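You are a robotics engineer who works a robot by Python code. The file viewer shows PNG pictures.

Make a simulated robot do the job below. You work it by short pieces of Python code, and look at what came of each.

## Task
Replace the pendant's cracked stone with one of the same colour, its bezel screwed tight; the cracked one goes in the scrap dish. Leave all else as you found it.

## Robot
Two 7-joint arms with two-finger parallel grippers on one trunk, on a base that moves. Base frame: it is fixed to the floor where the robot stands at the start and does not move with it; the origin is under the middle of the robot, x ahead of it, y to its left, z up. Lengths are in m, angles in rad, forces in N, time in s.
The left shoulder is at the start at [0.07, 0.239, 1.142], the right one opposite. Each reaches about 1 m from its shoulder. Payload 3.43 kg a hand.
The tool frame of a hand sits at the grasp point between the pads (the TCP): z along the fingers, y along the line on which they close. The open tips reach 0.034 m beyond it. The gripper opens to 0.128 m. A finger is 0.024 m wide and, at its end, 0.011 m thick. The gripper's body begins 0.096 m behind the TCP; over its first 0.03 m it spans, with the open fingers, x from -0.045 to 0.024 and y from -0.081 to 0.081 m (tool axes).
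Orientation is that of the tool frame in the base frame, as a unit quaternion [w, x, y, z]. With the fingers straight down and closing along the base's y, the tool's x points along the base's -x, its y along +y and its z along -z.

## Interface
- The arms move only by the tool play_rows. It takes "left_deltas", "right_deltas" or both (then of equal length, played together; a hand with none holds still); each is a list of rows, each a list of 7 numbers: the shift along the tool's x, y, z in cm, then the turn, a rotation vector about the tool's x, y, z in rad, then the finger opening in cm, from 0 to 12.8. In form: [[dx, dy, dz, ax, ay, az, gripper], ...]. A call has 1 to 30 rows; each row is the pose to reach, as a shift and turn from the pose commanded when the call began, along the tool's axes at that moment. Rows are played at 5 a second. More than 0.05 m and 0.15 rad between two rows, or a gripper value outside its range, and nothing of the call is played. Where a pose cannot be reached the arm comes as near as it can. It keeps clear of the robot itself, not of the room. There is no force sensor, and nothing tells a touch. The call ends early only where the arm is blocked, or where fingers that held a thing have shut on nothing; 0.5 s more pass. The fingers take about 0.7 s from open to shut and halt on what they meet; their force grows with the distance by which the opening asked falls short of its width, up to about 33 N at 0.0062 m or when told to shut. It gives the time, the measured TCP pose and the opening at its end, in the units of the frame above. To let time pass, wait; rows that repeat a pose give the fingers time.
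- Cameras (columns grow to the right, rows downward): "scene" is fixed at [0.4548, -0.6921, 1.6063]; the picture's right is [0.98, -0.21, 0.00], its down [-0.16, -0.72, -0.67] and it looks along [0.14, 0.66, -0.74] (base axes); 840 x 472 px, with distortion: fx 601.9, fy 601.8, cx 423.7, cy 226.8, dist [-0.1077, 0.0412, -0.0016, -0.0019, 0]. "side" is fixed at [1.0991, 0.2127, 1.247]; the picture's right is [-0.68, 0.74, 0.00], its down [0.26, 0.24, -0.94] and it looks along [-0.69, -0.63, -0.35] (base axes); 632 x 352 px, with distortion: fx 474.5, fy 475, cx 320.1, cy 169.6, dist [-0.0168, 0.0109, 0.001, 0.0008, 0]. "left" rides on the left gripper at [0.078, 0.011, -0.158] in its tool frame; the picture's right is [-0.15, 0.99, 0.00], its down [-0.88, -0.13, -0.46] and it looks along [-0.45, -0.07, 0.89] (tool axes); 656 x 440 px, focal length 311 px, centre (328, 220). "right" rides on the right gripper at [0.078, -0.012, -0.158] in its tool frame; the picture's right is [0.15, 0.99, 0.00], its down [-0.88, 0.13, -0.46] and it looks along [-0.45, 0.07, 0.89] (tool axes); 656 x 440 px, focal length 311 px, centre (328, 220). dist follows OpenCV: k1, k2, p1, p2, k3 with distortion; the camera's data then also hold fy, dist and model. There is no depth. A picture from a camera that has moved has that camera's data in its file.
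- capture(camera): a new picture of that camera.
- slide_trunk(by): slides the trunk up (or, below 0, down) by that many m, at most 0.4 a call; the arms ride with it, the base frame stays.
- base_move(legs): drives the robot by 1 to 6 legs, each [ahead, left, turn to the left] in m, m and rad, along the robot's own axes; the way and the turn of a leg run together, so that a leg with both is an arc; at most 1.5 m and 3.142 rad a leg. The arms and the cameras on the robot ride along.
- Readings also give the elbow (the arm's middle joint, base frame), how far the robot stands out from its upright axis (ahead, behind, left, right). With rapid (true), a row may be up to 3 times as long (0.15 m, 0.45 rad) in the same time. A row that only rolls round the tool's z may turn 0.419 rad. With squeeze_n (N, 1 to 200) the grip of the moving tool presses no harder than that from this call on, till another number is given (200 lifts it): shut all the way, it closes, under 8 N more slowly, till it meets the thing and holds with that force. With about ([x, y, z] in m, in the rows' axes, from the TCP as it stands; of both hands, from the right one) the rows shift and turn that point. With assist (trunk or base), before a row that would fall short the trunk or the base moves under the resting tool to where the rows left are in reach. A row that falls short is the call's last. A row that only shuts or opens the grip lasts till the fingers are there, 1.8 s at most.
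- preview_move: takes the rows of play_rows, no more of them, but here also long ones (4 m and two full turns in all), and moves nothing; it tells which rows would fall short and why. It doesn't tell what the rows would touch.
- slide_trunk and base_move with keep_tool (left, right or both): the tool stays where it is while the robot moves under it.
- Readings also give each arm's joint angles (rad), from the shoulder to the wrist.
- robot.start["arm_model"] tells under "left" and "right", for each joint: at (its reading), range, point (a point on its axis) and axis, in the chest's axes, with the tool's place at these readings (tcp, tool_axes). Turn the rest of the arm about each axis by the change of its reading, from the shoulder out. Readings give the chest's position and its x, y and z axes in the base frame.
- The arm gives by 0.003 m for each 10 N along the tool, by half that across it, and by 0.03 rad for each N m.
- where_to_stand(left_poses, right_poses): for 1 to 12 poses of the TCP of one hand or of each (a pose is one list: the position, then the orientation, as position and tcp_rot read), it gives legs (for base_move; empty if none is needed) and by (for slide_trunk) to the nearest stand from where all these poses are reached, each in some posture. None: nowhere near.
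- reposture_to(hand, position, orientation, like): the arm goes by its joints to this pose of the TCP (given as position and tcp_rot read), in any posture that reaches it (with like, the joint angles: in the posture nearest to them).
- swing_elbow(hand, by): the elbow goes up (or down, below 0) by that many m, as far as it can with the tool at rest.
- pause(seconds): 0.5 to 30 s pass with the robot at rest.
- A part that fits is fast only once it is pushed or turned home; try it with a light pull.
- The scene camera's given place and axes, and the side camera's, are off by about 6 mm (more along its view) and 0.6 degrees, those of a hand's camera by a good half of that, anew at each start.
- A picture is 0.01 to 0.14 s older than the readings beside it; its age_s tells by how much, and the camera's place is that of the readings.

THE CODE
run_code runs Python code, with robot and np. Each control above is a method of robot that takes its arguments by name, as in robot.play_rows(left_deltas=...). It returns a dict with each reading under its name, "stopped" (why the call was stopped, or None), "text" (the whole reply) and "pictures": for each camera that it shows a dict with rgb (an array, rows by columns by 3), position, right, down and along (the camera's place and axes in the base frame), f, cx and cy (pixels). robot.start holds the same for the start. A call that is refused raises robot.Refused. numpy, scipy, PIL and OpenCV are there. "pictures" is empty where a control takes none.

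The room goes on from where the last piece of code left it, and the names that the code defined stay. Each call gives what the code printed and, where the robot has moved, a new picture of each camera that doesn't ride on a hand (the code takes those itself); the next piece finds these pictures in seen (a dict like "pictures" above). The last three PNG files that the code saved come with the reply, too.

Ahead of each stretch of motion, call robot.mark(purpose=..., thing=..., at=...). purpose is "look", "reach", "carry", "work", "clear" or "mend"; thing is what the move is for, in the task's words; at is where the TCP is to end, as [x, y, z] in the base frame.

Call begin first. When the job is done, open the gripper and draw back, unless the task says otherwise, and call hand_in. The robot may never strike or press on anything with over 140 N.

Request:
begin()

```text
The code runs in /workdir/runs/start0.
t: 0.0
left_position: [0.6185, -0.0564, 1.1553]
left_tcp_rot: [0.0, 0.0, 1.0, 0.001]
left_width: 0.1278
left_joint angles: [1.792, 0.033, -1.183, 1.215, 1.651, -2.012, 1.243]
left_elbow: [0.4851, 0.2213, 1.2464]
right_position: [0.3865, -0.4211, 1.064]
right_tcp_rot: [0.0, 0.0, 1.0, 0.001]
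right_width: 0.128
right_joint angles: [1.457, 1.347, -0.897, 2.262, -1.213, 2.011, -2.155]
right_elbow: [0.1901, -0.6525, 1.1474]
trunk travel left (down, up): [-0.622, 0.318]
robot x, y, heading: [0.0025, 0.0002, -0.0]
stands out: [0.67, 0.299, 0.308, 0.734]
chest position: [0.0037, -0.0024, 1.1413]
chest axes: [[1.0, 0.0, -0.0037], [0.0, 1.0, 0.0021], [0.0037, -0.0021, 1.0]]
at 0 s; pictures: scene, side
```

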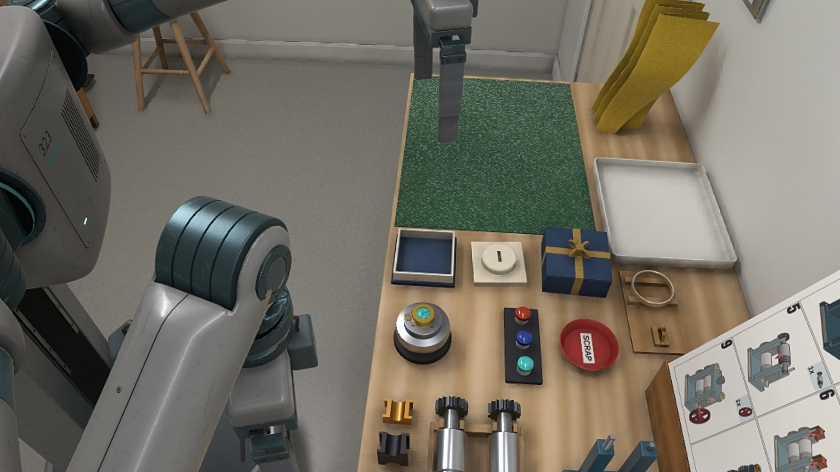

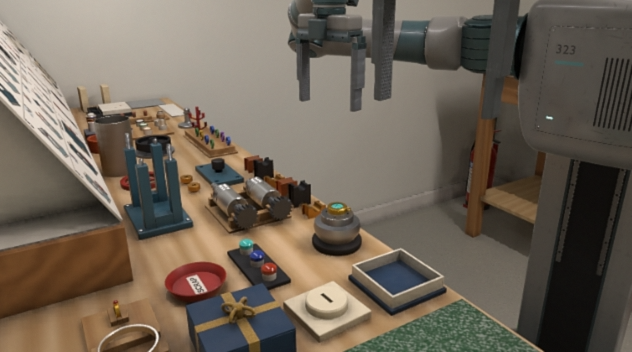

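```python
from PIL import Image
import cv2
print(robot.start.keys())
print(robot.start['arm_model'])
P={}
for c in ['scene','side','left','right']:
    r=robot.capture(camera=c)
    p=r['pictures'][c]; P[c]=p
    print(c,{k:v for k,v in p.items() if k!='rgb'})
def crop(p,x0,y0,x1,y1,s,name):
    a=p['rgb'] if isinstance(p,dict) else p
    im=Image.fromarray(a).crop((x0,y0,x1,y1)).resize(((x1-x0)*s,(y1-y0)*s),Image.BICUBIC); im.save(name)
crop(P['scene'],370,200,700,410,4,'a.png')
crop(P['side'],150,170,460,350,4,'b.png')
Image.fromarray(np.vstack([P['left']['rgb'],P['right']['rgb']])).save('c.png')
```

```text
dict_keys(['stopped', 'text', 't', 'left_position', 'left_tcp_rot', 'left_width', 'left_joint angles', 'left_elbow', 'right_position', 'right_tcp_rot', 'right_width', 'right_joint angles', 'right_elbow', 'trunk travel left (down, up)', 'robot x, y, heading', 'stands out', 'chest position', 'chest axes', 'pictures', 'arm_model'])
{'left': {'at': [1.7921, 0.03246, -1.18386, 1.21388, 1.65021, -2.01167, 1.24267], 'range': [[-1.15192, 2.96706], [-0.40143, 2.56563], [-2.56563, 2.56563], [0.03491, 2.51327], [-2.86234, 2.86234], [-2.00713, 2.00713], [-3.00197, 3.00197]], 'point': [[0.0658, 0.1656, 0.0003], [0.0658, 0.2418, 0.0001], [0.191, 0.246, 0.0288], [0.4814, 0.2257, 0.1079], [0.5429, 0.1451, 0.1568], [0.6091, -0.0506, 0.2553], [0.6094, -0.0507, 0.2003]], 'axis': [[0.0, -1.0, 0.0021], [-0.2231, 0.002, 0.9748], [-0.9743, -0.0329, -0.2229], [0.2185, -0.379, -0.8992], [-0.2889, 0.8551, -0.4306], [-0.9465, -0.3227, -0.0057], [-0.0068, 0.0021, 1.0]], 'slides': [False, False, False, False, False, False, False], 'tcp': [0.6107, -0.0511, 0.0193], 'tool_axes': [[-1.0, -0.0004, -0.0068], [-0.0004, 1.0, -0.0021], [0.0068, -0.0021, -1.0]]}, 'right': {'at': [1.45665, 1.34757, -0.8978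, 2.2623, -1.21248, 2.01079, -2.15513], 'range': [[-1.15192, 2.96706], [-0.40143, 2.56563], [-2.56563, 2.56563], [0.03491, 2.51327], [-2.86234, 2.86234], [-2.00713, 2.00713], [-3.00197, 3.00197]], 'point': [[0.0658, -0.1609, 0.0009], [0.0658, -0.2371, 0.0011], [0.0941, -0.3624, -0.0018], [0.187, -0.6492, 0.009], [0.2632, -0.5886, 0.0655], [0.3768, -0.4156, 0.1631], [0.3772, -0.4158, 0.1081]], 'axis': [[0.0, -1.0, 0.0021], [-0.1102, -0.002, -0.9939], [0.22, -0.9752, -0.0224], [-0.5179, -0.1362, 0.8445], [0.4964, 0.7561, 0.4264], [-0.834, 0.5517, -0.0073], [0.0064, -0.0036, -1.0]], 'slides': [False, False, False, False, False, False, False], 'tcp': [0.3784, -0.4164, -0.0729], 'tool_axes': [[-1.0, 0.0, -0.0064], [0.0, 1.0, -0.0036], [0.0064, -0.0036, -1.0]]}}
scene {'position': array([ 0.4548, -0.6921,  1.6063]), 'right': array([ 0.9769, -0.2136,  0.    ]), 'down': array([-0.1584, -0.7242, -0.6712]), 'along': array([ 0.1434,  0.6557, -0.7413]), 'f': 601.9, 'cx': 423.7, 'cy': 226.8, 'fy': 601.8, 'dist': array([-0.1077,  0.0412, -0.0016, -0.0019,  0.    ]), 'model': 'radial', 'age_s': 0.039}
side {'position': array([1.0991, 0.2127, 1.247 ]), 'right': array([-0.6752,  0.7377,  0.    ]), 'down': array([ 0.26  ,  0.2379, -0.9358]), 'along': array([-0.6903, -0.6318, -0.3524]), 'f': 474.5, 'cx': 320.1, 'cy': 169.6, 'fy': 475.0, 'dist': array([-0.0168,  0.0109,  0.001 ,  0.0008,  0.    ]), 'model': 'radial', 'age_s': 0.039}
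left {'position': array([ 0.5424, -0.0431,  1.3137]), 'right': array([0.1452, 0.9894, 0.002 ]), 'down': array([ 0.8813, -0.1301,  0.4543]), 'along': array([ 0.4497, -0.0641, -0.8908]), 'f': 311.2, 'cx': 328.0, 'cy': 220.0, 'age_s': 0.054}
right {'position': array([ 0.3083, -0.4308,  1.2211]), 'right': array([-0.1463,  0.9892,  0.0012]), 'down': array([0.8811, 0.1298, 0.4547]), 'along': array([ 0.4497,  0.0675, -0.8906]), 'f': 311.2, 'cx': 328.0, 'cy': 220.0, 'age_s': 0.051}
at 0 s; pictures: a.png, b.png, c.png
```

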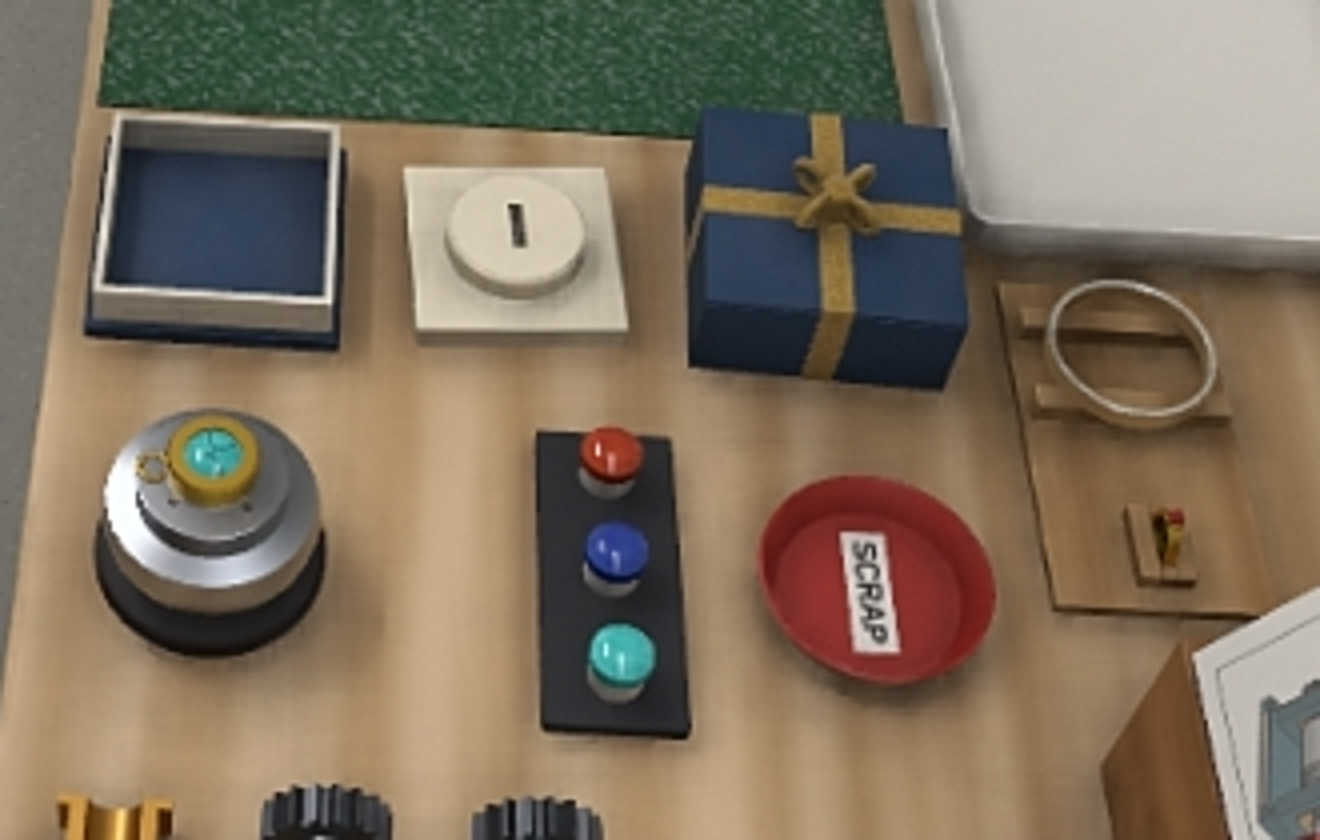

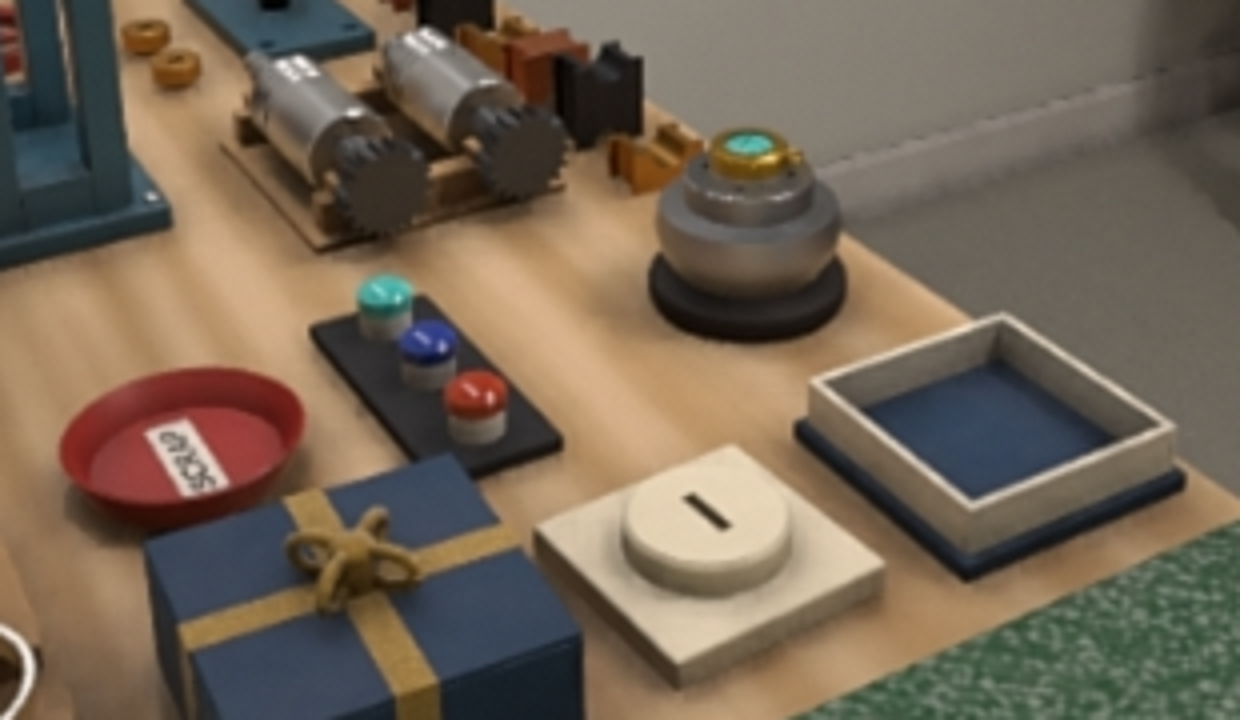

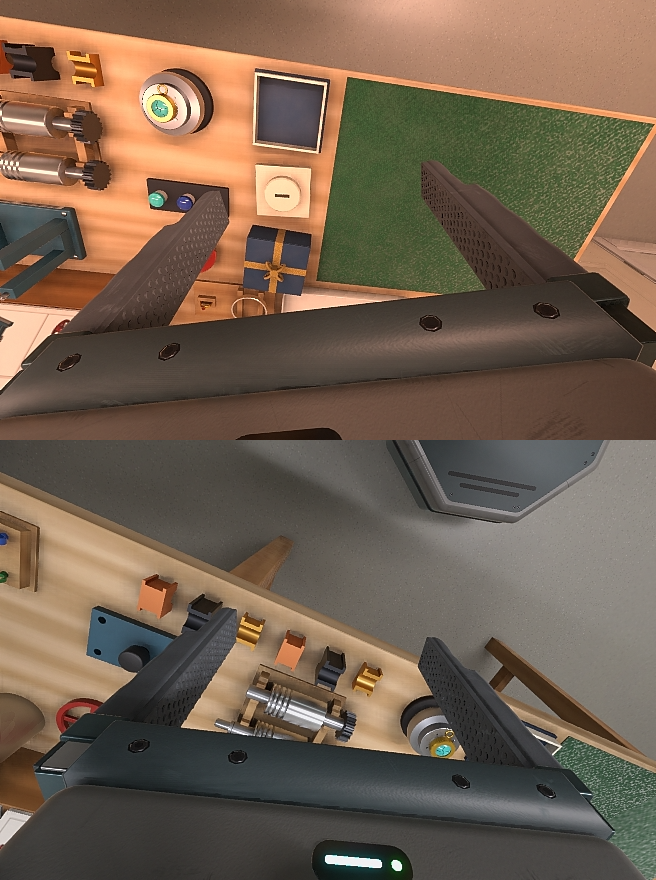

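```python
def tile(items,name,cols=None):
    ims=[]
    for p,cx,cy,h,s in items:
        a=p['rgb'] if isinstance(p,dict) else p
        im=Image.fromarray(a).crop((cx-h,cy-h,cx+h,cy+h)).resize((2*h*s,2*h*s),Image.BICUBIC)
        ims.append(im)
    cols=cols or len(ims); w=max(i.size[0] for i in ims); rows=(len(ims)+cols-1)//cols
    out=Image.new('RGB',(w*cols,w*rows))
    for k,i in enumerate(ims): out.paste(i,((k%cols)*w,(k//cols)*w))
    out.save(name)
tile([(P['scene'],423,320,30,10),(P['side'],337,215,30,10),(P['left'],165,105,30,10),(P['right'],440,305,30,10)],'a.png',2)
tile([(P['scene'],525,355,30,10),(P['side'],255,255,30,10),(P['left'],170,200,30,10)],'b.png',2)
```

```text
at 0 s; pictures: a.png, b.png
```

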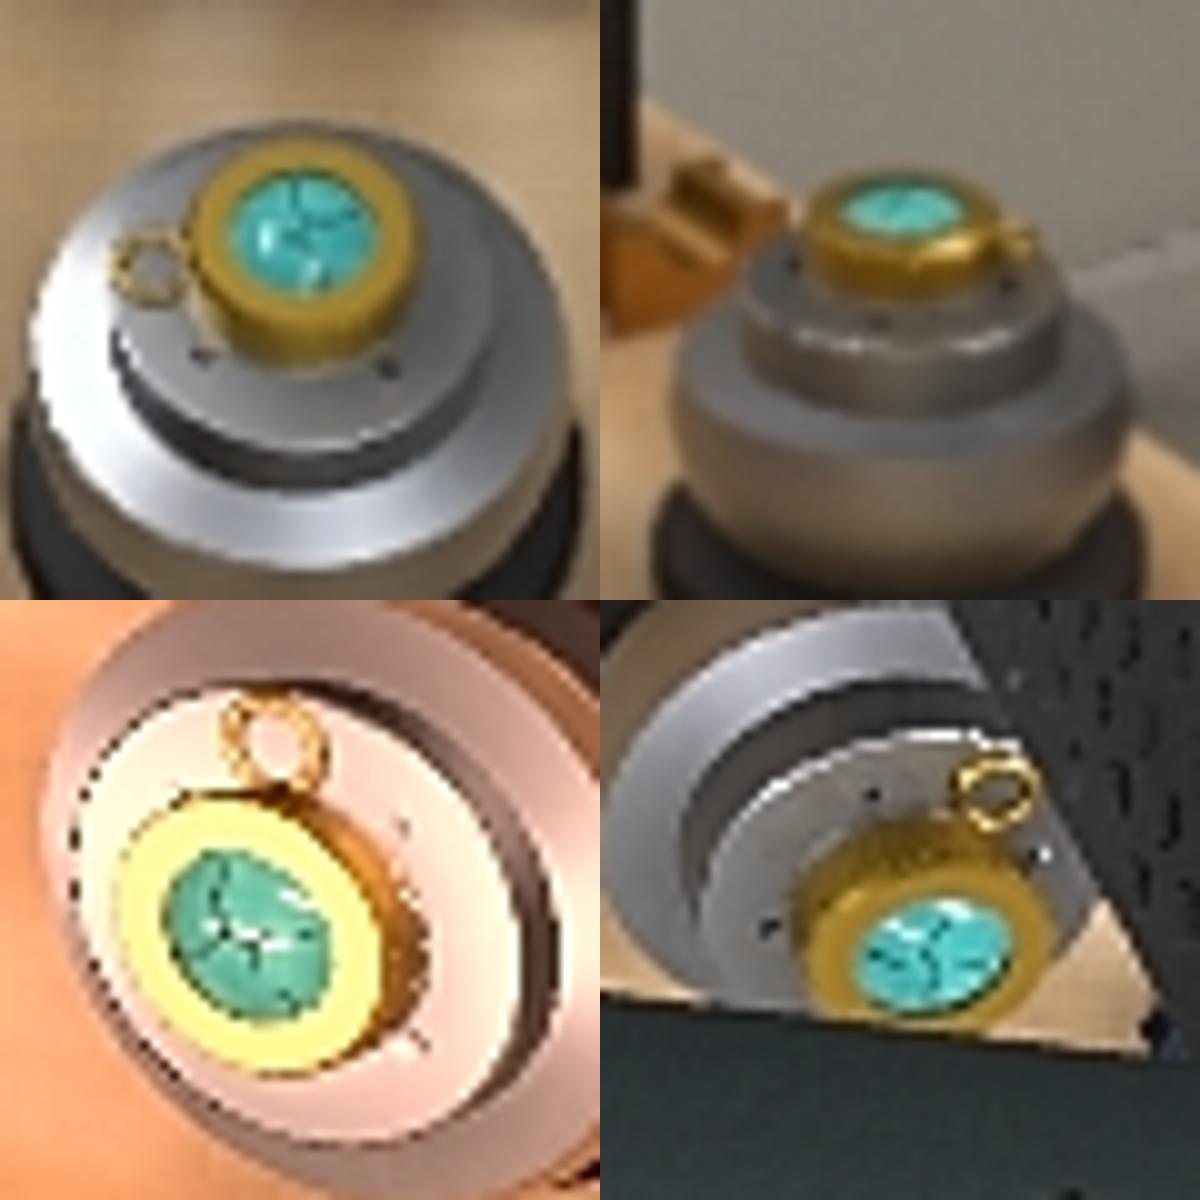

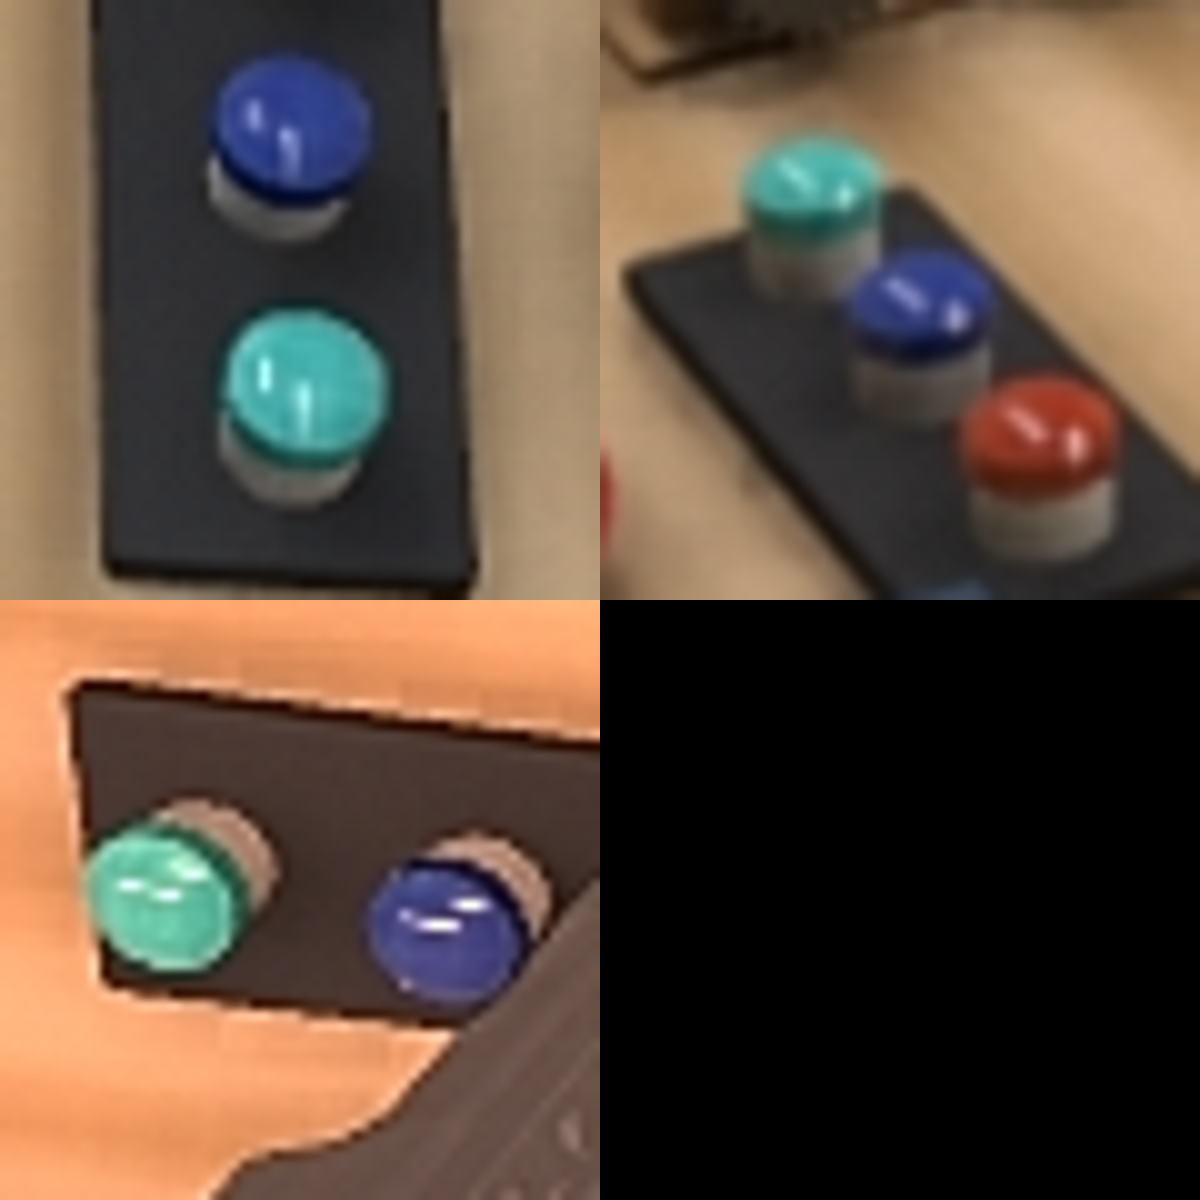

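```python
from scipy.spatial.transform import Rotation as Rot
from scipy.optimize import least_squares
def Kd(p):
    K=np.array([[p['f'],0,p['cx']],[0,p.get('fy',p['f']),p['cy']],[0,0,1.]])
    return K,np.array(p.get('dist',np.zeros(5)),float)
def Rc(p):
    R=np.array([p['right'],p['down'],p['along']]); u,s,vt=np.linalg.svd(R); return u@vt
def ray(p,u,v):
    K,d=Kd(p); x=cv2.undistortPoints(np.array([[[u,v]]],float),K,d)[0,0]
    r=Rc(p).T@np.array([x[0],x[1],1]); return r/np.linalg.norm(r)
def proj(p,X):
    K,d=Kd(p); X=np.atleast_2d(X); Y=(X-p['position'])@Rc(p).T
    return cv2.projectPoints(Y,np.zeros(3),np.zeros(3),K,d)[0][:,0]
def onz(p,u,v,z):
    r=ray(p,u,v); return p['position']+r*(z-p['position'][2])/r[2]
def tri(obs):
    A=np.zeros((3,3));b=np.zeros(3)
    for p,u,v in obs:
        r=ray(p,u,v);M=np.eye(3)-np.outer(r,r);A+=M;b+=M@p['position']
    X=np.linalg.solve(A,b)
    return X,[np.round(proj(p,X)[0]-[u,v],1) for p,u,v in obs]
np.set_printoptions(precision=4,suppress=True)
S,D,L,R_=P['scene'],P['side'],P['left'],P['right']
pts={'bezel':[(S,393+30.4,290+23.2),(D,307+30.2,185+20.8),(L,135+24.8,75+33.5),(R_,410+33.3,275+35.3)],
'turq':[(S,495+30.6,325+38.3),(D,225+21.4,225+18.0),(L,140+16.0,170+30.3)],
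'blue':[(S,495+29.3,325+12.6),(D,225+32.2,225+29.7),(L,140+44.5,170+33.5)],
'red':[(S,370+611/4,200+452/4),(D,225+44.2,225+42.7)],
'strip1':[(S,495+10.5,325+56.5),(D,225+30.5,225+18.3),(L,140+7.0,170+9.3)],
'strip2':[(S,495+47.6,325+57.7),(D,225+2.2,225+27.0),(L,140+10.5,170+38.5)],
'slot':[(S,370+517/4,200+225/4),(D,150+708/4,170+512/4),(L,282,196)],
'scrap':[(S,370+870/4,200+593/4),(D,150+188/4,170+465/4)],
'scraprim':[(S,370+877/4,200+580/4),(D,150+183/4,170+436/4)],
}
for k,o in pts.items(): print(k,*tri(o))
crop(L,130,50,350,310,5,'a.png')
crop(R_,200,170,560,330,4,'b.png')
crop(S,350,370,600,472,5,'c.png')
```

```text
bezel [ 0.5598 -0.2445  0.9224] [array([5.4, 0.6]), array([-0.7, -2.6]), array([ 1.8, -3.2]), array([ 1.6, -2.9])]
turq [ 0.6857 -0.3242  0.875 ] [array([5.2, 0.4]), array([ 0.4, -2.4]), array([ 2.3, -4.3])]
blue [ 0.6973 -0.2841  0.8744] [array([5.1, 0.3]), array([ 0.5, -2.3]), array([ 1.9, -4.2])]
red [ 0.706  -0.242   0.8704] [array([2.7, 1.1]), array([ 2.9, -0.5])]
strip1 [ 0.6562 -0.3364  0.8571] [array([6.1, 0.6]), array([ 1. , -2.1]), array([ 1.7, -4.3])]
strip2 [ 0.7047 -0.3498  0.857 ] [array([5.5, 0.8]), array([ 0.9, -2.6]), array([ 2.6, -3.8])]
slot [ 0.7067 -0.1337  0.8741] [array([5. , 0.5]), array([ 0.3, -2.6]), array([ 2. , -4.5])]
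scrap [ 0.7871 -0.3078  0.8484] [array([3.1, 0.8]), array([ 3.3, -0.2])]
scraprim [ 0.7868 -0.3092  0.8599] [array([3.3, 0.8]), array([ 3.4, -0.2])]
at 0 s; pictures: a.png, b.png, c.png
```

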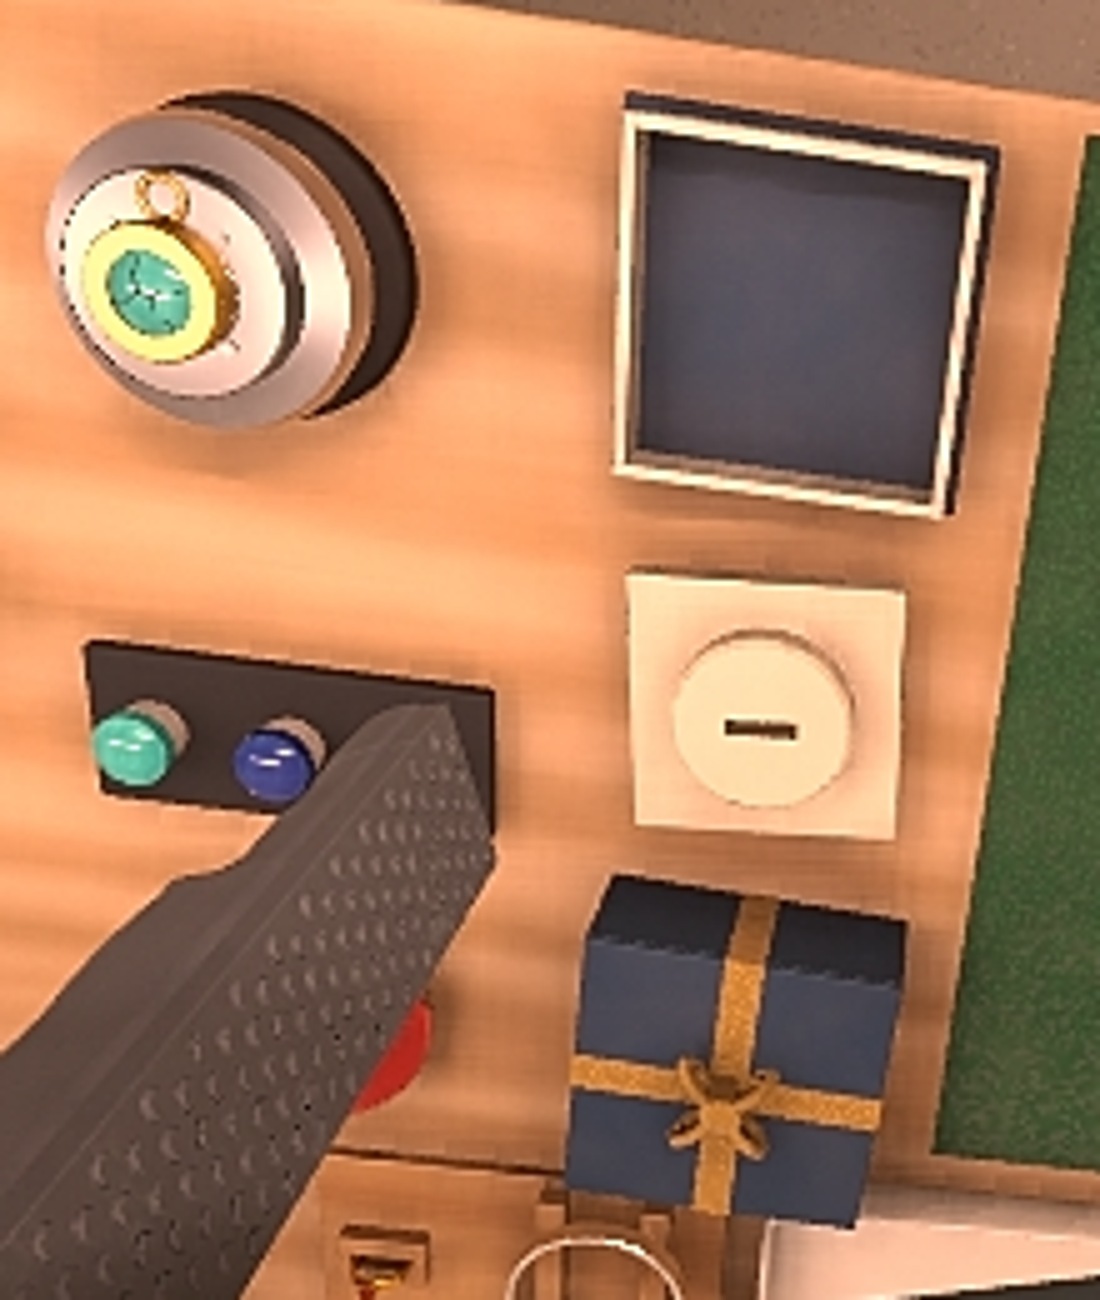

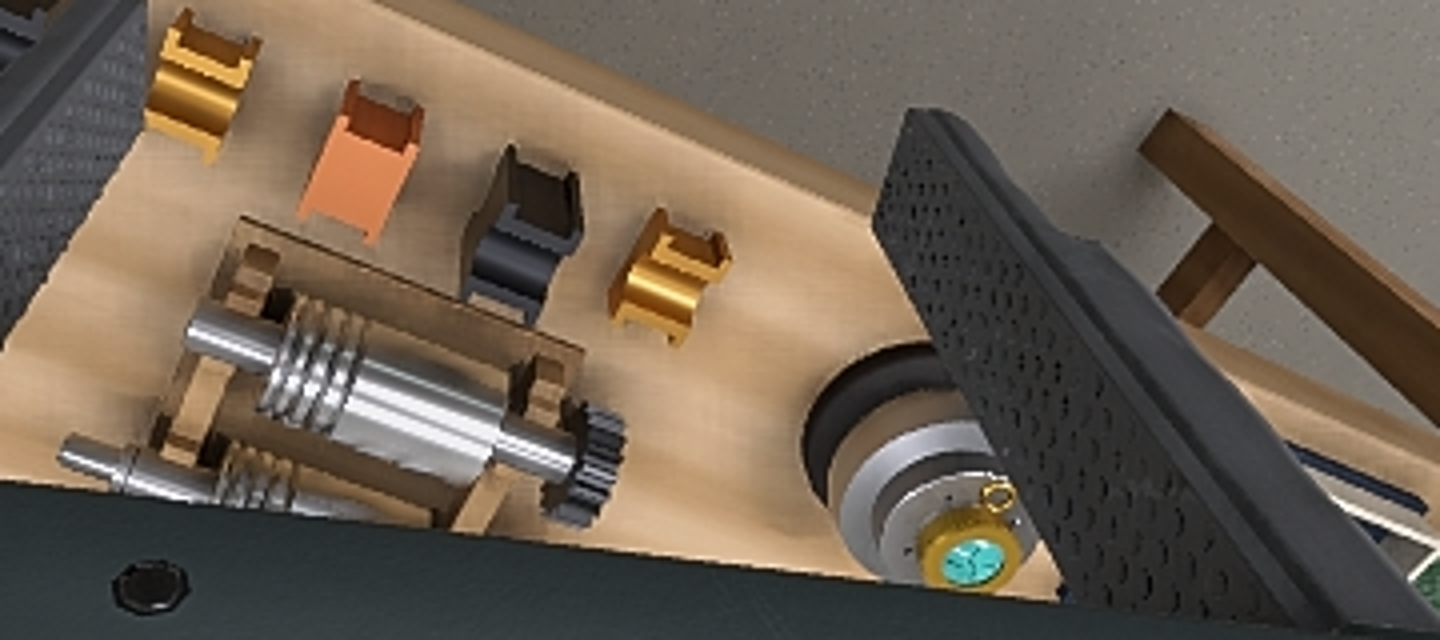

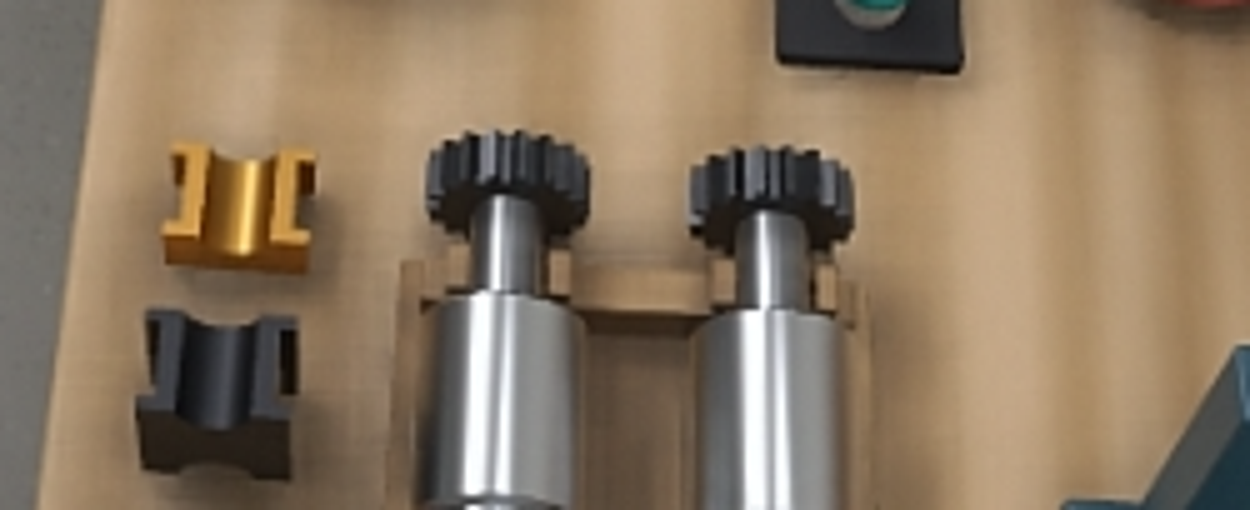

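```python
tile([(L,215,205,30,10),(L,435,180,30,10),(R_,225,185,30,10),(R_,432,215,30,10)],'a.png',2)
tile([(S,448,125,25,10),(S,423,65,25,10),(D,383,90,25,10),(D,490,105,25,10),(D,355,100,25,10),(D,305,90,25,10)],'b.png',3)
def q2R(q): return Rot.from_quat([q[1],q[2],q[3],q[0]]).as_matrix()
def R2q(R): q=Rot.from_matrix(R).as_quat(); return [q[3],q[0],q[1],q[2]]
R0=np.diag([-1.,1,-1])
def Ry(yaw): return Rot.from_euler('z',yaw).as_matrix()@R0
cmd={h:[np.array(robot.start[h+'_position']),q2R(robot.start[h+'_tcp_rot']),12.8] for h in ['left','right']}
def mkrows(h,poses):
    p0,Rr,_=cmd[h]
    return [[*map(float,100*Rr.T@(np.array(p)-p0)),*map(float,Rot.from_matrix(Rr.T@R).as_rotvec()),float(w)] for p,R,w in poses]
B=np.array([0.558,-0.244,0.95])
poses=[(cmd['left'][0]+(B+[0,0,.05]-cmd['left'][0])*s,Ry(-4.0*s),6) for s in np.linspace(0.125,1,8)]
poses+=[(B,Ry(-4.0),6)]+[(B,Ry(-4.0+0.4*k),6) for k in range(1,16)]
print(robot.preview_move(left_deltas=mkrows('left',poses)))
poses=[([0.56,-0.245,1.0],Ry(0),6),([0.56,-0.245,.95],Ry(0),6),([0.56,-0.245,1.0],Ry(0),6),([0.787,-0.308,.95],Ry(0),6),([0.787,-0.308,.89],Ry(0),6),([0.686,-0.324,.95],Ry(0),6),([0.686,-0.324,.90],Ry(0),6)]
print(robot.preview_move(right_deltas=mkrows('right',poses)))
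```

```text
{'stopped': None, 'text': "left hand would fall short: row 7, 8, 9, 10, 11, 12, 24 (row 7: the arm would meet the robot's body; short by 0.005 m and 0.873 rad; another posture of the arm reaches the last pose; with assist the robot looks for a place from which the rows are in reach)", 'left hand would fall short': "row 7, 8, 9, 10, 11, 12, 24 (row 7: the arm would meet the robot's body; short by 0.005 m and 0.873 rad; another posture of the arm reaches the last pose; with assist the robot looks for a place from which the rows are in reach)", 'pictures': {}}
{'stopped': None, 'text': 'every row is in reach', 'every row is in reach': '', 'pictures': {}}
at 0 s; pictures: scene, side, a.png, b.png
```

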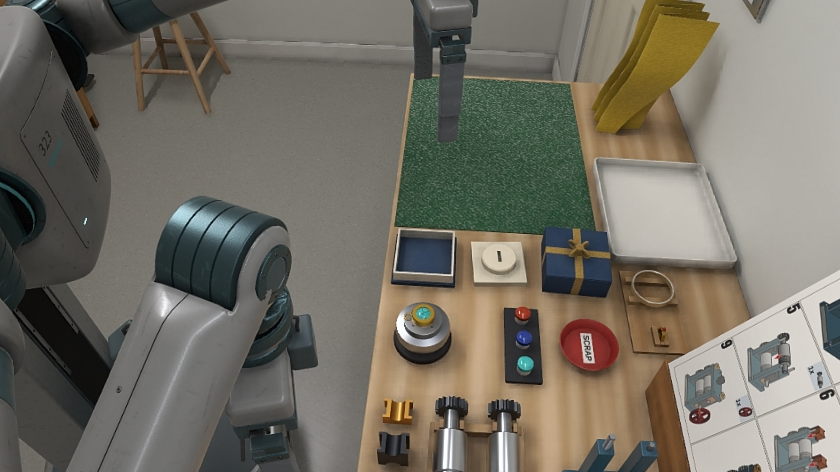

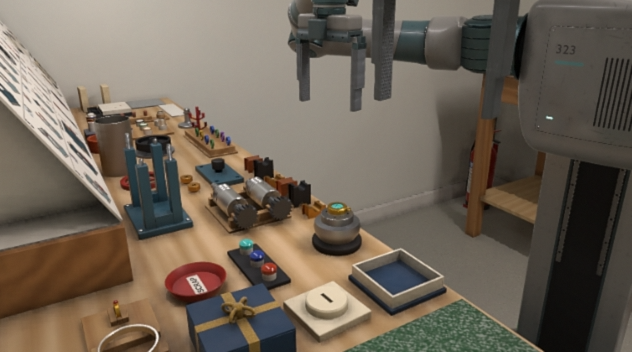

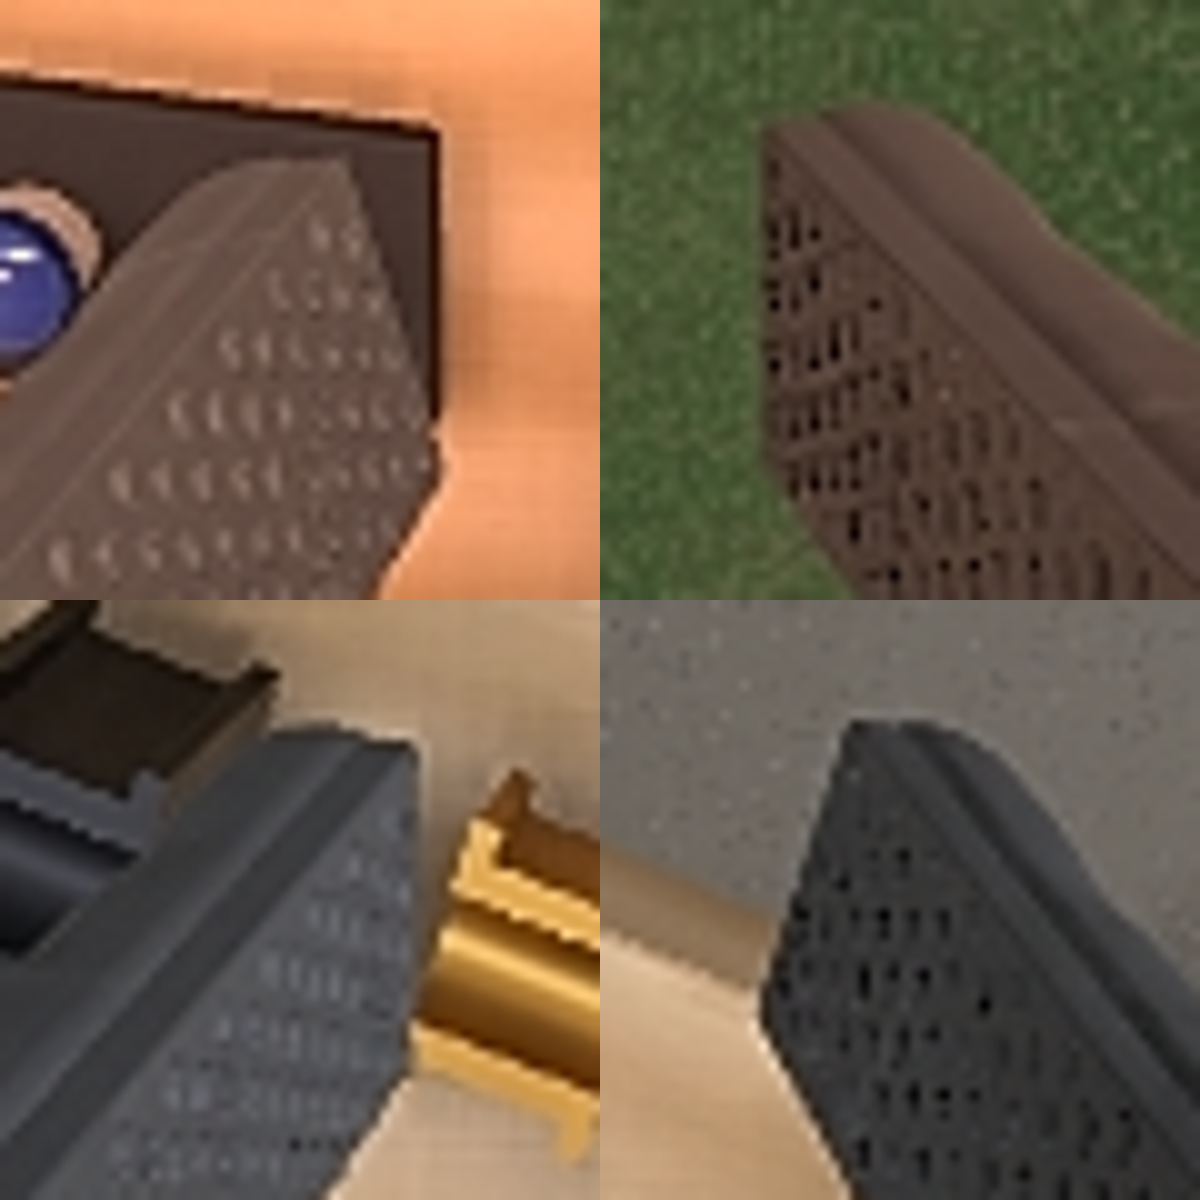

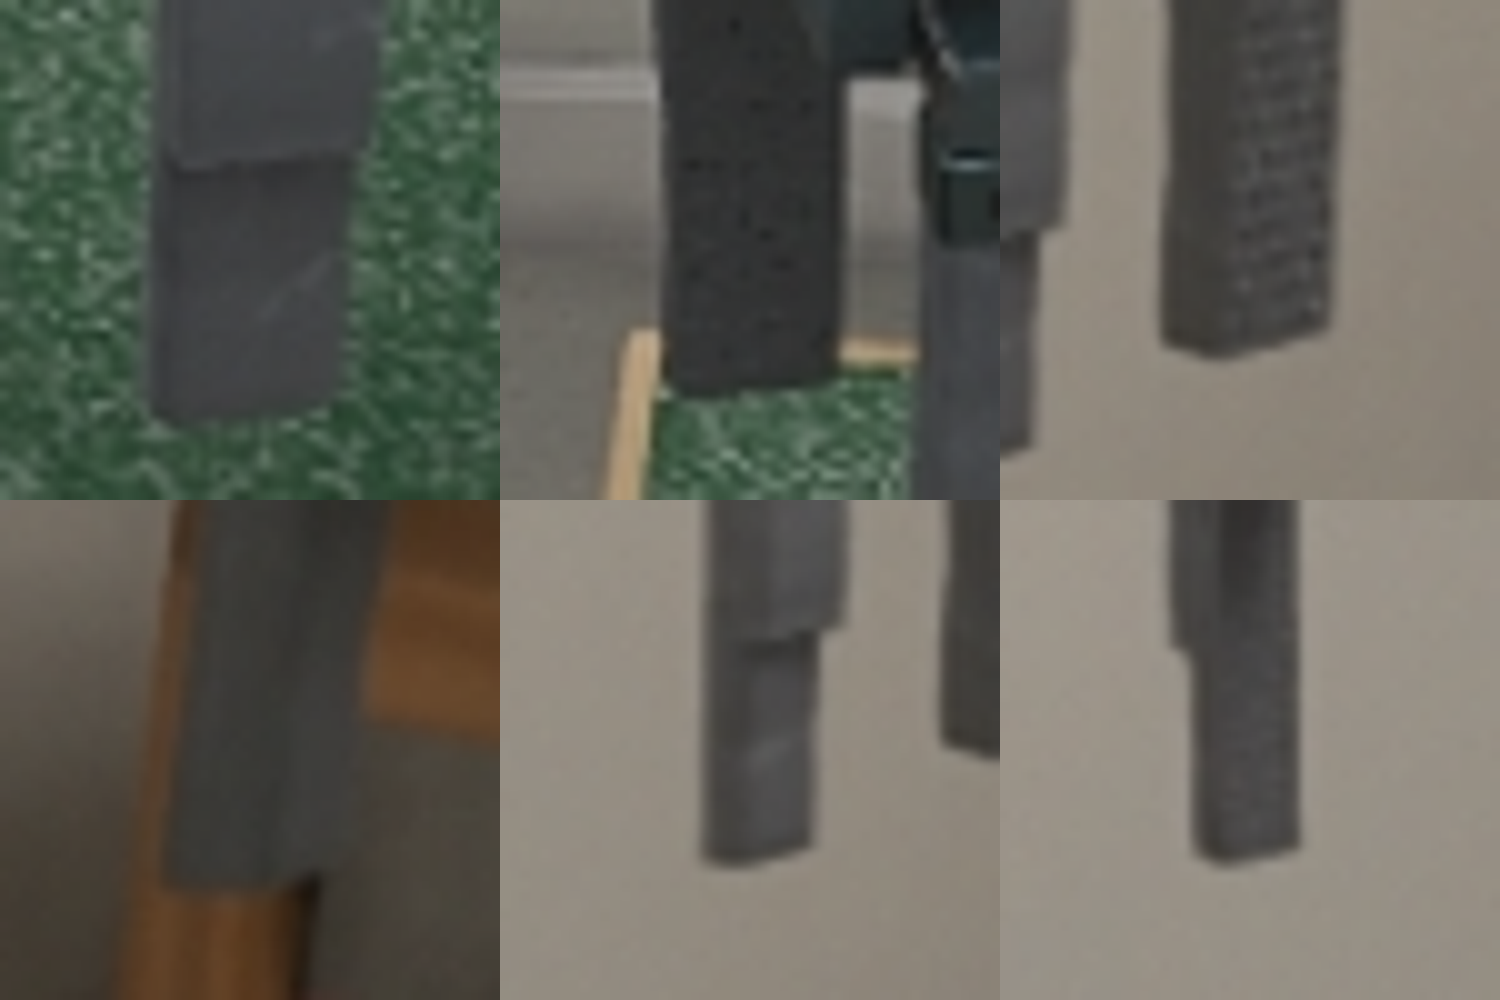

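```python
for y0 in [0,-1.5,-2.5,-3.0,-3.3]:
    poses=[(cmd['left'][0]+(B+[0,0,.05]-cmd['left'][0])*s,Ry(y0*s),6) for s in np.linspace(0.125,1,8)]
    poses+=[(B,Ry(y0),6)]+[(B,Ry(y0+0.4*k),6) for k in range(1,15)]
    print(y0,robot.preview_move(left_deltas=mkrows('left',poses))['text'])
for h,p in [('left',L),('right',R_)]:
    p0,Rr,_=cmd[h]
    X=np.array([p0+Rr@[sx*.012,sy*.064,.034] for sy in (-1,1) for sx in (1,-1)])
    print(h,proj(p,X),proj(S,X),proj(D,X))
```

```text
0 left hand would fall short: row 14, 15, 16, 17 (row 14: the arm would meet the robot's body; short by 0.0 m and 0.227 rad; another posture of the arm reaches the last pose; with assist the robot looks for a place from which the rows are in reach)
-1.5 left hand would fall short: row 18, 19, 20, 21 (row 18: the arm would meet the robot's body; short by 0.0 m and 0.314 rad; another posture of the arm reaches the last pose; with assist the robot looks for a place from which the rows are in reach)
-2.5 left hand would fall short: row 20, 21, 22, 23 (row 20: the arm would meet the robot's body; short by 0.0 m and 0.122 rad; another posture of the arm reaches the last pose; with assist the robot looks for a place from which the rows are in reach)
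-3.0 left hand would fall short: row 22, 23 (row 22: the arm would meet the robot's body; short by 0.0 m and 0.419 rad; another posture of the arm reaches the last pose; with assist the robot looks for a place from which the rows are in reach)
-3.3 left hand would fall short: row 8, 9, 10, 22, 23 (row 8: the arm would meet the robot's body; short by 0.006 m and 1.169 rad; another posture of the arm reaches the last pose; with assist the robot looks for a place from which the rows are in reach)
left [[225.6814 188.2915]
 [235.8077 220.3357]
 [421.5005 160.7752]
 [421.8597 195.5521]] [[444.3633 137.4665]
 [462.7782 134.9145]
 [422.7105  80.44  ]
 [439.3454  78.3887]] [[389.3955  98.1643]
 [378.0978 101.2271]
 [487.3017 114.9121]
 [477.464  119.019 ]]
right [[227.3076 163.4932]
 [227.2787 198.1957]
 [423.8179 191.2304]
 [413.9546 223.19  ]] [[292.9245 492.0463]
 [318.3139 486.9846]
 [283.1204 373.4385]
 [305.5088 369.3969]] [[308.238   99.0827]
 [300.3666 100.8754]
 [355.0191 108.2852]
 [347.2951 110.3969]]
at 0 s; pictures: scene, side
```

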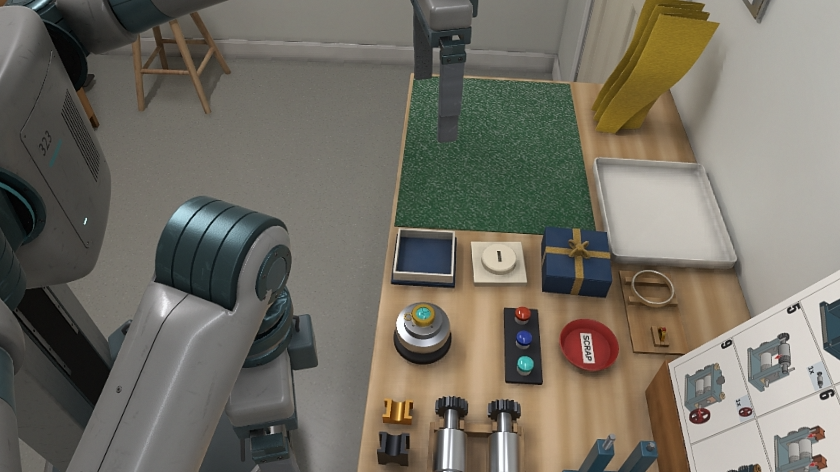

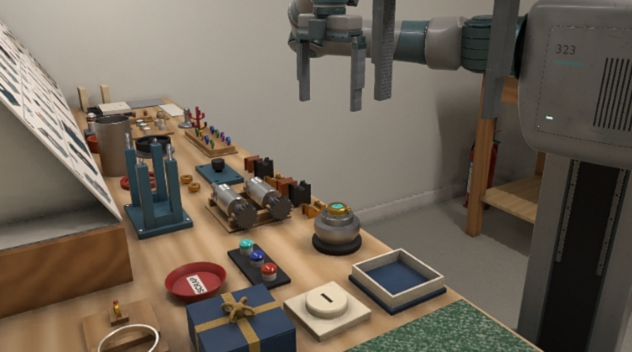

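```python
def mkrows(h,poses):
    p0,Rr,_=cmd[h]; rows=[]; prev=np.zeros(3)
    for p,R,w in poses:
        rv=Rot.from_matrix(Rr.T@R).as_rotvec(); n=np.linalg.norm(rv)
        if n>1e-6:
            alt=rv-2*np.pi*rv/n
            if np.linalg.norm(alt-prev)<np.linalg.norm(rv-prev): rv=alt
        prev=rv
        rows.append([*map(float,100*Rr.T@(np.array(p)-p0)),*map(float,rv),float(w)])
    return rows
for y0 in [-3.6,-4.0,-4.2]:
    poses=[(cmd['left'][0]+(B+[0,0,.05]-cmd['left'][0])*s,Ry(y0*s),6) for s in np.linspace(0.125,1,8)]
    poses+=[(B,Ry(y0),6)]+[(B,Ry(y0+0.4*k),6) for k in range(1,15)]
    print(y0,robot.preview_move(left_deltas=mkrows('left',poses))['text'])

# bundle adjustment with camera mount errors
V={}
def addview(name,cam,p,rd):
    V[name]=dict(cam=cam,p=p,T={h:(np.array(rd[h+'_position']),q2R(rd[h+'_tcp_rot']),rd[h+'_width']) for h in ['left','right']})
for n,c in [('S0','scene'),('D0','side'),('L0','left'),('R0','right')]: addview(n,c,P[c],robot.start)
nm={id(S):'S0',id(D):'D0',id(L):'L0',id(R_):'R0'}
OBS={k:[(nm[id(p)],u,v) for p,u,v in o] for k,o in pts.items()}
OBS['loop']=[('S0',393+15.0,290+26.6),('D0',307+41.5,185+24.0),('L0',135+27.5,75+14.2),('R0',410+39.6,275+19.2)]
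OBS['box1']=[('S0',370+94/4,200+292/4),('D0',150+1003/4,170+312/4),('L0',130+626/5,50+112/5)]
OBS['box2']=[('S0',370+333/4,200+303/4),('D0',150+808/4,170+381/4),('L0',130+613/5,50+473/5)]
OBS['box3']=[('S0',370+340/4,200+125/4),('D0',150+973/4,170+510/4),('L0',130+944/5,50+517/5)]
OBS['box4']=[('S0',370+115/4,200+114/4),('D0',150+1178/4,170+425/4),('L0',130+986/5,50+163/5)]
OBS['pad1']=[('S0',370+415/4,200+330/4),('D0',150+733/4,170+445/4),('L0',130+628/5,50+574/5)]
OBS['pad2']=[('S0',370+628/4,200+330/4),('D0',150+533/4,170+526/4),('L0',130+636/5,50+823/5)]
OBS['pad3']=[('S0',370+603/4,200+168/4),('D0',150+680/4,170+665/4),('L0',130+893/5,50+838/5)]
OBS['pad4']=[('S0',370+404/4,200+167/4),('D0',150+886/4,170+566/4),('L0',130+904/5,50+593/5)]
OBS['strip3']=[('S0',370+537/4,200+432/4),('D0',150+563/4,170+436/4),('L0',185+44.0,175+13.5)]
# finger tip inner corners: (view, hand, sx, sy, u, v)
FOBS=[('L0','left',1,-1,185+34.7,175+15.7),('L0','left',-1,-1,185+44.6,175+47.5),('L0','left',1,1,405+16.3,150+12.6),('L0','left',-1,1,405+16.3,150+46.8),
('R0','right',1,-1,195+41.6,155+14.4),('R0','right',-1,-1,195+41.2,155+47.8),('R0','right',1,1,402+24.9,185+12.0),('R0','right',-1,1,402+15.7,185+41.7),
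('S0','left',1,1,398+16.8,40+39.9),('S0','left',-1,1,398+33.7,40+38.0),
('D0','left',1,-1,358+33.2,65+32.8),('D0','left',-1,-1,358+22.3,65+35.9),('D0','left',-1,1,465+16.5,80+38.5),
('D0','right',1,-1,280+30.0,65+35.0),('D0','right',-1,1,330+20.3,75+36.0)]
CAMS=['scene','side','left','right']; CE={c:np.zeros(6) for c in CAMS}
def corr(p,e):
    R=Rc(p); R2=Rot.from_rotvec(e[3:]).as_matrix()@R
    q=dict(p); q['position']=p['position']+R.T@e[:3]; q['right'],q['down'],q['along']=R2; return q
def cv(n): return corr(V[n]['p'],CE[V[n]['cam']])
def ba(verbose=True):
    keys=list(OBS); X0=[tri([(cv(n),u,v) for n,u,v in OBS[k]])[0] for k in keys]
    def res(x,det=False):
        E={c:x[6*i:6*i+6] for i,c in enumerate(CAMS)}; C={n:corr(v['p'],E[v['cam']]) for n,v in V.items()}
        r=[];d=[]
        for c in CAMS:
            s=1 if c in('scene','side') else .6
            r+=list(E[c][:3]/(0.005*s))+list(E[c][3:]/(0.009*s))
        r+=[(x[24]-.012)/.0005,(x[25]-.034)/.0004]
        for i,k in enumerate(keys):
            for n,u,v in OBS[k]:
                e=proj(C[n],x[26+3*i:29+3*i])[0]-[u,v]; r+=list(e/.35); d.append((k,n,e))
        for n,h,sx,sy,u,v in FOBS:
            p0,Rr,w=V[n]['T'][h]; e=proj(C[n],p0+Rr@[sx*x[24],sy*w/2,x[25]])[0]-[u,v]; r+=list(e/.45); d.append((h,n,e))
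        return d if det else np.array(r)
    s=least_squares(res,np.concatenate([*[CE[c] for c in CAMS],[.012,.034],*X0]),x_scale=.001,loss='soft_l1',f_scale=2)
    for i,c in enumerate(CAMS): CE[c]=s.x[6*i:6*i+6]; print(c,CE[c])
    sd=np.sqrt(np.diag(np.linalg.inv(s.jac.T@s.jac)))
    print('finger',s.x[24:26],'cost',s.cost,len(s.fun))
    out={k:s.x[26+3*i:29+3*i] for i,k in enumerate(keys)}
    for i,k in enumerate(keys): print(k,out[k],sd[26+3*i:29+3*i])
    for k,n,e in res(s.x,True):
        if np.abs(e).max()>.7: print('  res',k,n,e)
    return out
X=ba()
```

```text
-3.6 left hand would fall short: row 23 (row 23: the arm would meet the robot's body; short by 0.0 m and 0.227 rad; another posture of the arm reaches the last pose; with assist the robot looks for a place from which the rows are in reach)
-4.0 every row is in reach
-4.2 every row is in reach
scene [ 0.0046 -0.0017 -0.0001  0.0029 -0.0087  0.005 ]
side [ 0.0002  0.0005  0.0037 -0.0023  0.0053 -0.0049]
left [ 0.0026 -0.0018  0.0062 -0.      0.0024  0.0019]
right [-0.0059 -0.0023 -0.0058 -0.0027 -0.008   0.0019]
finger [0.0116 0.034 ] cost 36.96793702993393 168
bezel [ 0.5645 -0.2445  0.9207] [0.0007 0.0008 0.0009]
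turq [ 0.6913 -0.325   0.8753] [0.0009 0.0012 0.0012]
blue [ 0.7028 -0.285   0.8747] [0.0009 0.0011 0.0012]
red [ 0.714  -0.2448  0.8745] [0.0009 0.0011 0.0011]
strip1 [ 0.662  -0.3372  0.8574] [0.001  0.0012 0.0012]
strip2 [ 0.7102 -0.3507  0.8576] [0.0009 0.0013 0.0013]
slot [ 0.712  -0.1351  0.8747] [0.0009 0.0009 0.0011]
scrap [ 0.7942 -0.3109  0.8533] [0.0011 0.0013 0.0013]
scraprim [ 0.7939 -0.3123  0.8647] [0.001  0.0013 0.0013]
loop [ 0.5448 -0.2385  0.9103] [0.0008 0.0008 0.0009]
box1 [ 0.543  -0.1336  0.8762] [0.0008 0.0007 0.0011]
box2 [ 0.6308 -0.1589  0.8764] [0.0008 0.0008 0.0011]
box3 [ 0.656  -0.0706  0.8764] [0.0009 0.0007 0.0011]
box4 [ 0.5677 -0.0457  0.8763] [0.0008 0.0007 0.0011]
pad1 [ 0.6629 -0.1666  0.8613] [0.0009 0.0009 0.0011]
pad2 [ 0.7432 -0.1845  0.8617] [0.0009 0.001  0.0012]
pad3 [ 0.7601 -0.1034  0.8612] [0.001  0.0009 0.0012]
pad4 [ 0.6806 -0.0862  0.861 ] [0.0009 0.0008 0.0011]
strip3 [ 0.6955 -0.2192  0.8571] [0.0009 0.001  0.0012]
  res strip1 S0 [ 0.7908 -0.1236]
  res strip3 L0 [-0.8271  0.4155]
at 0 s; pictures: scene, side
```

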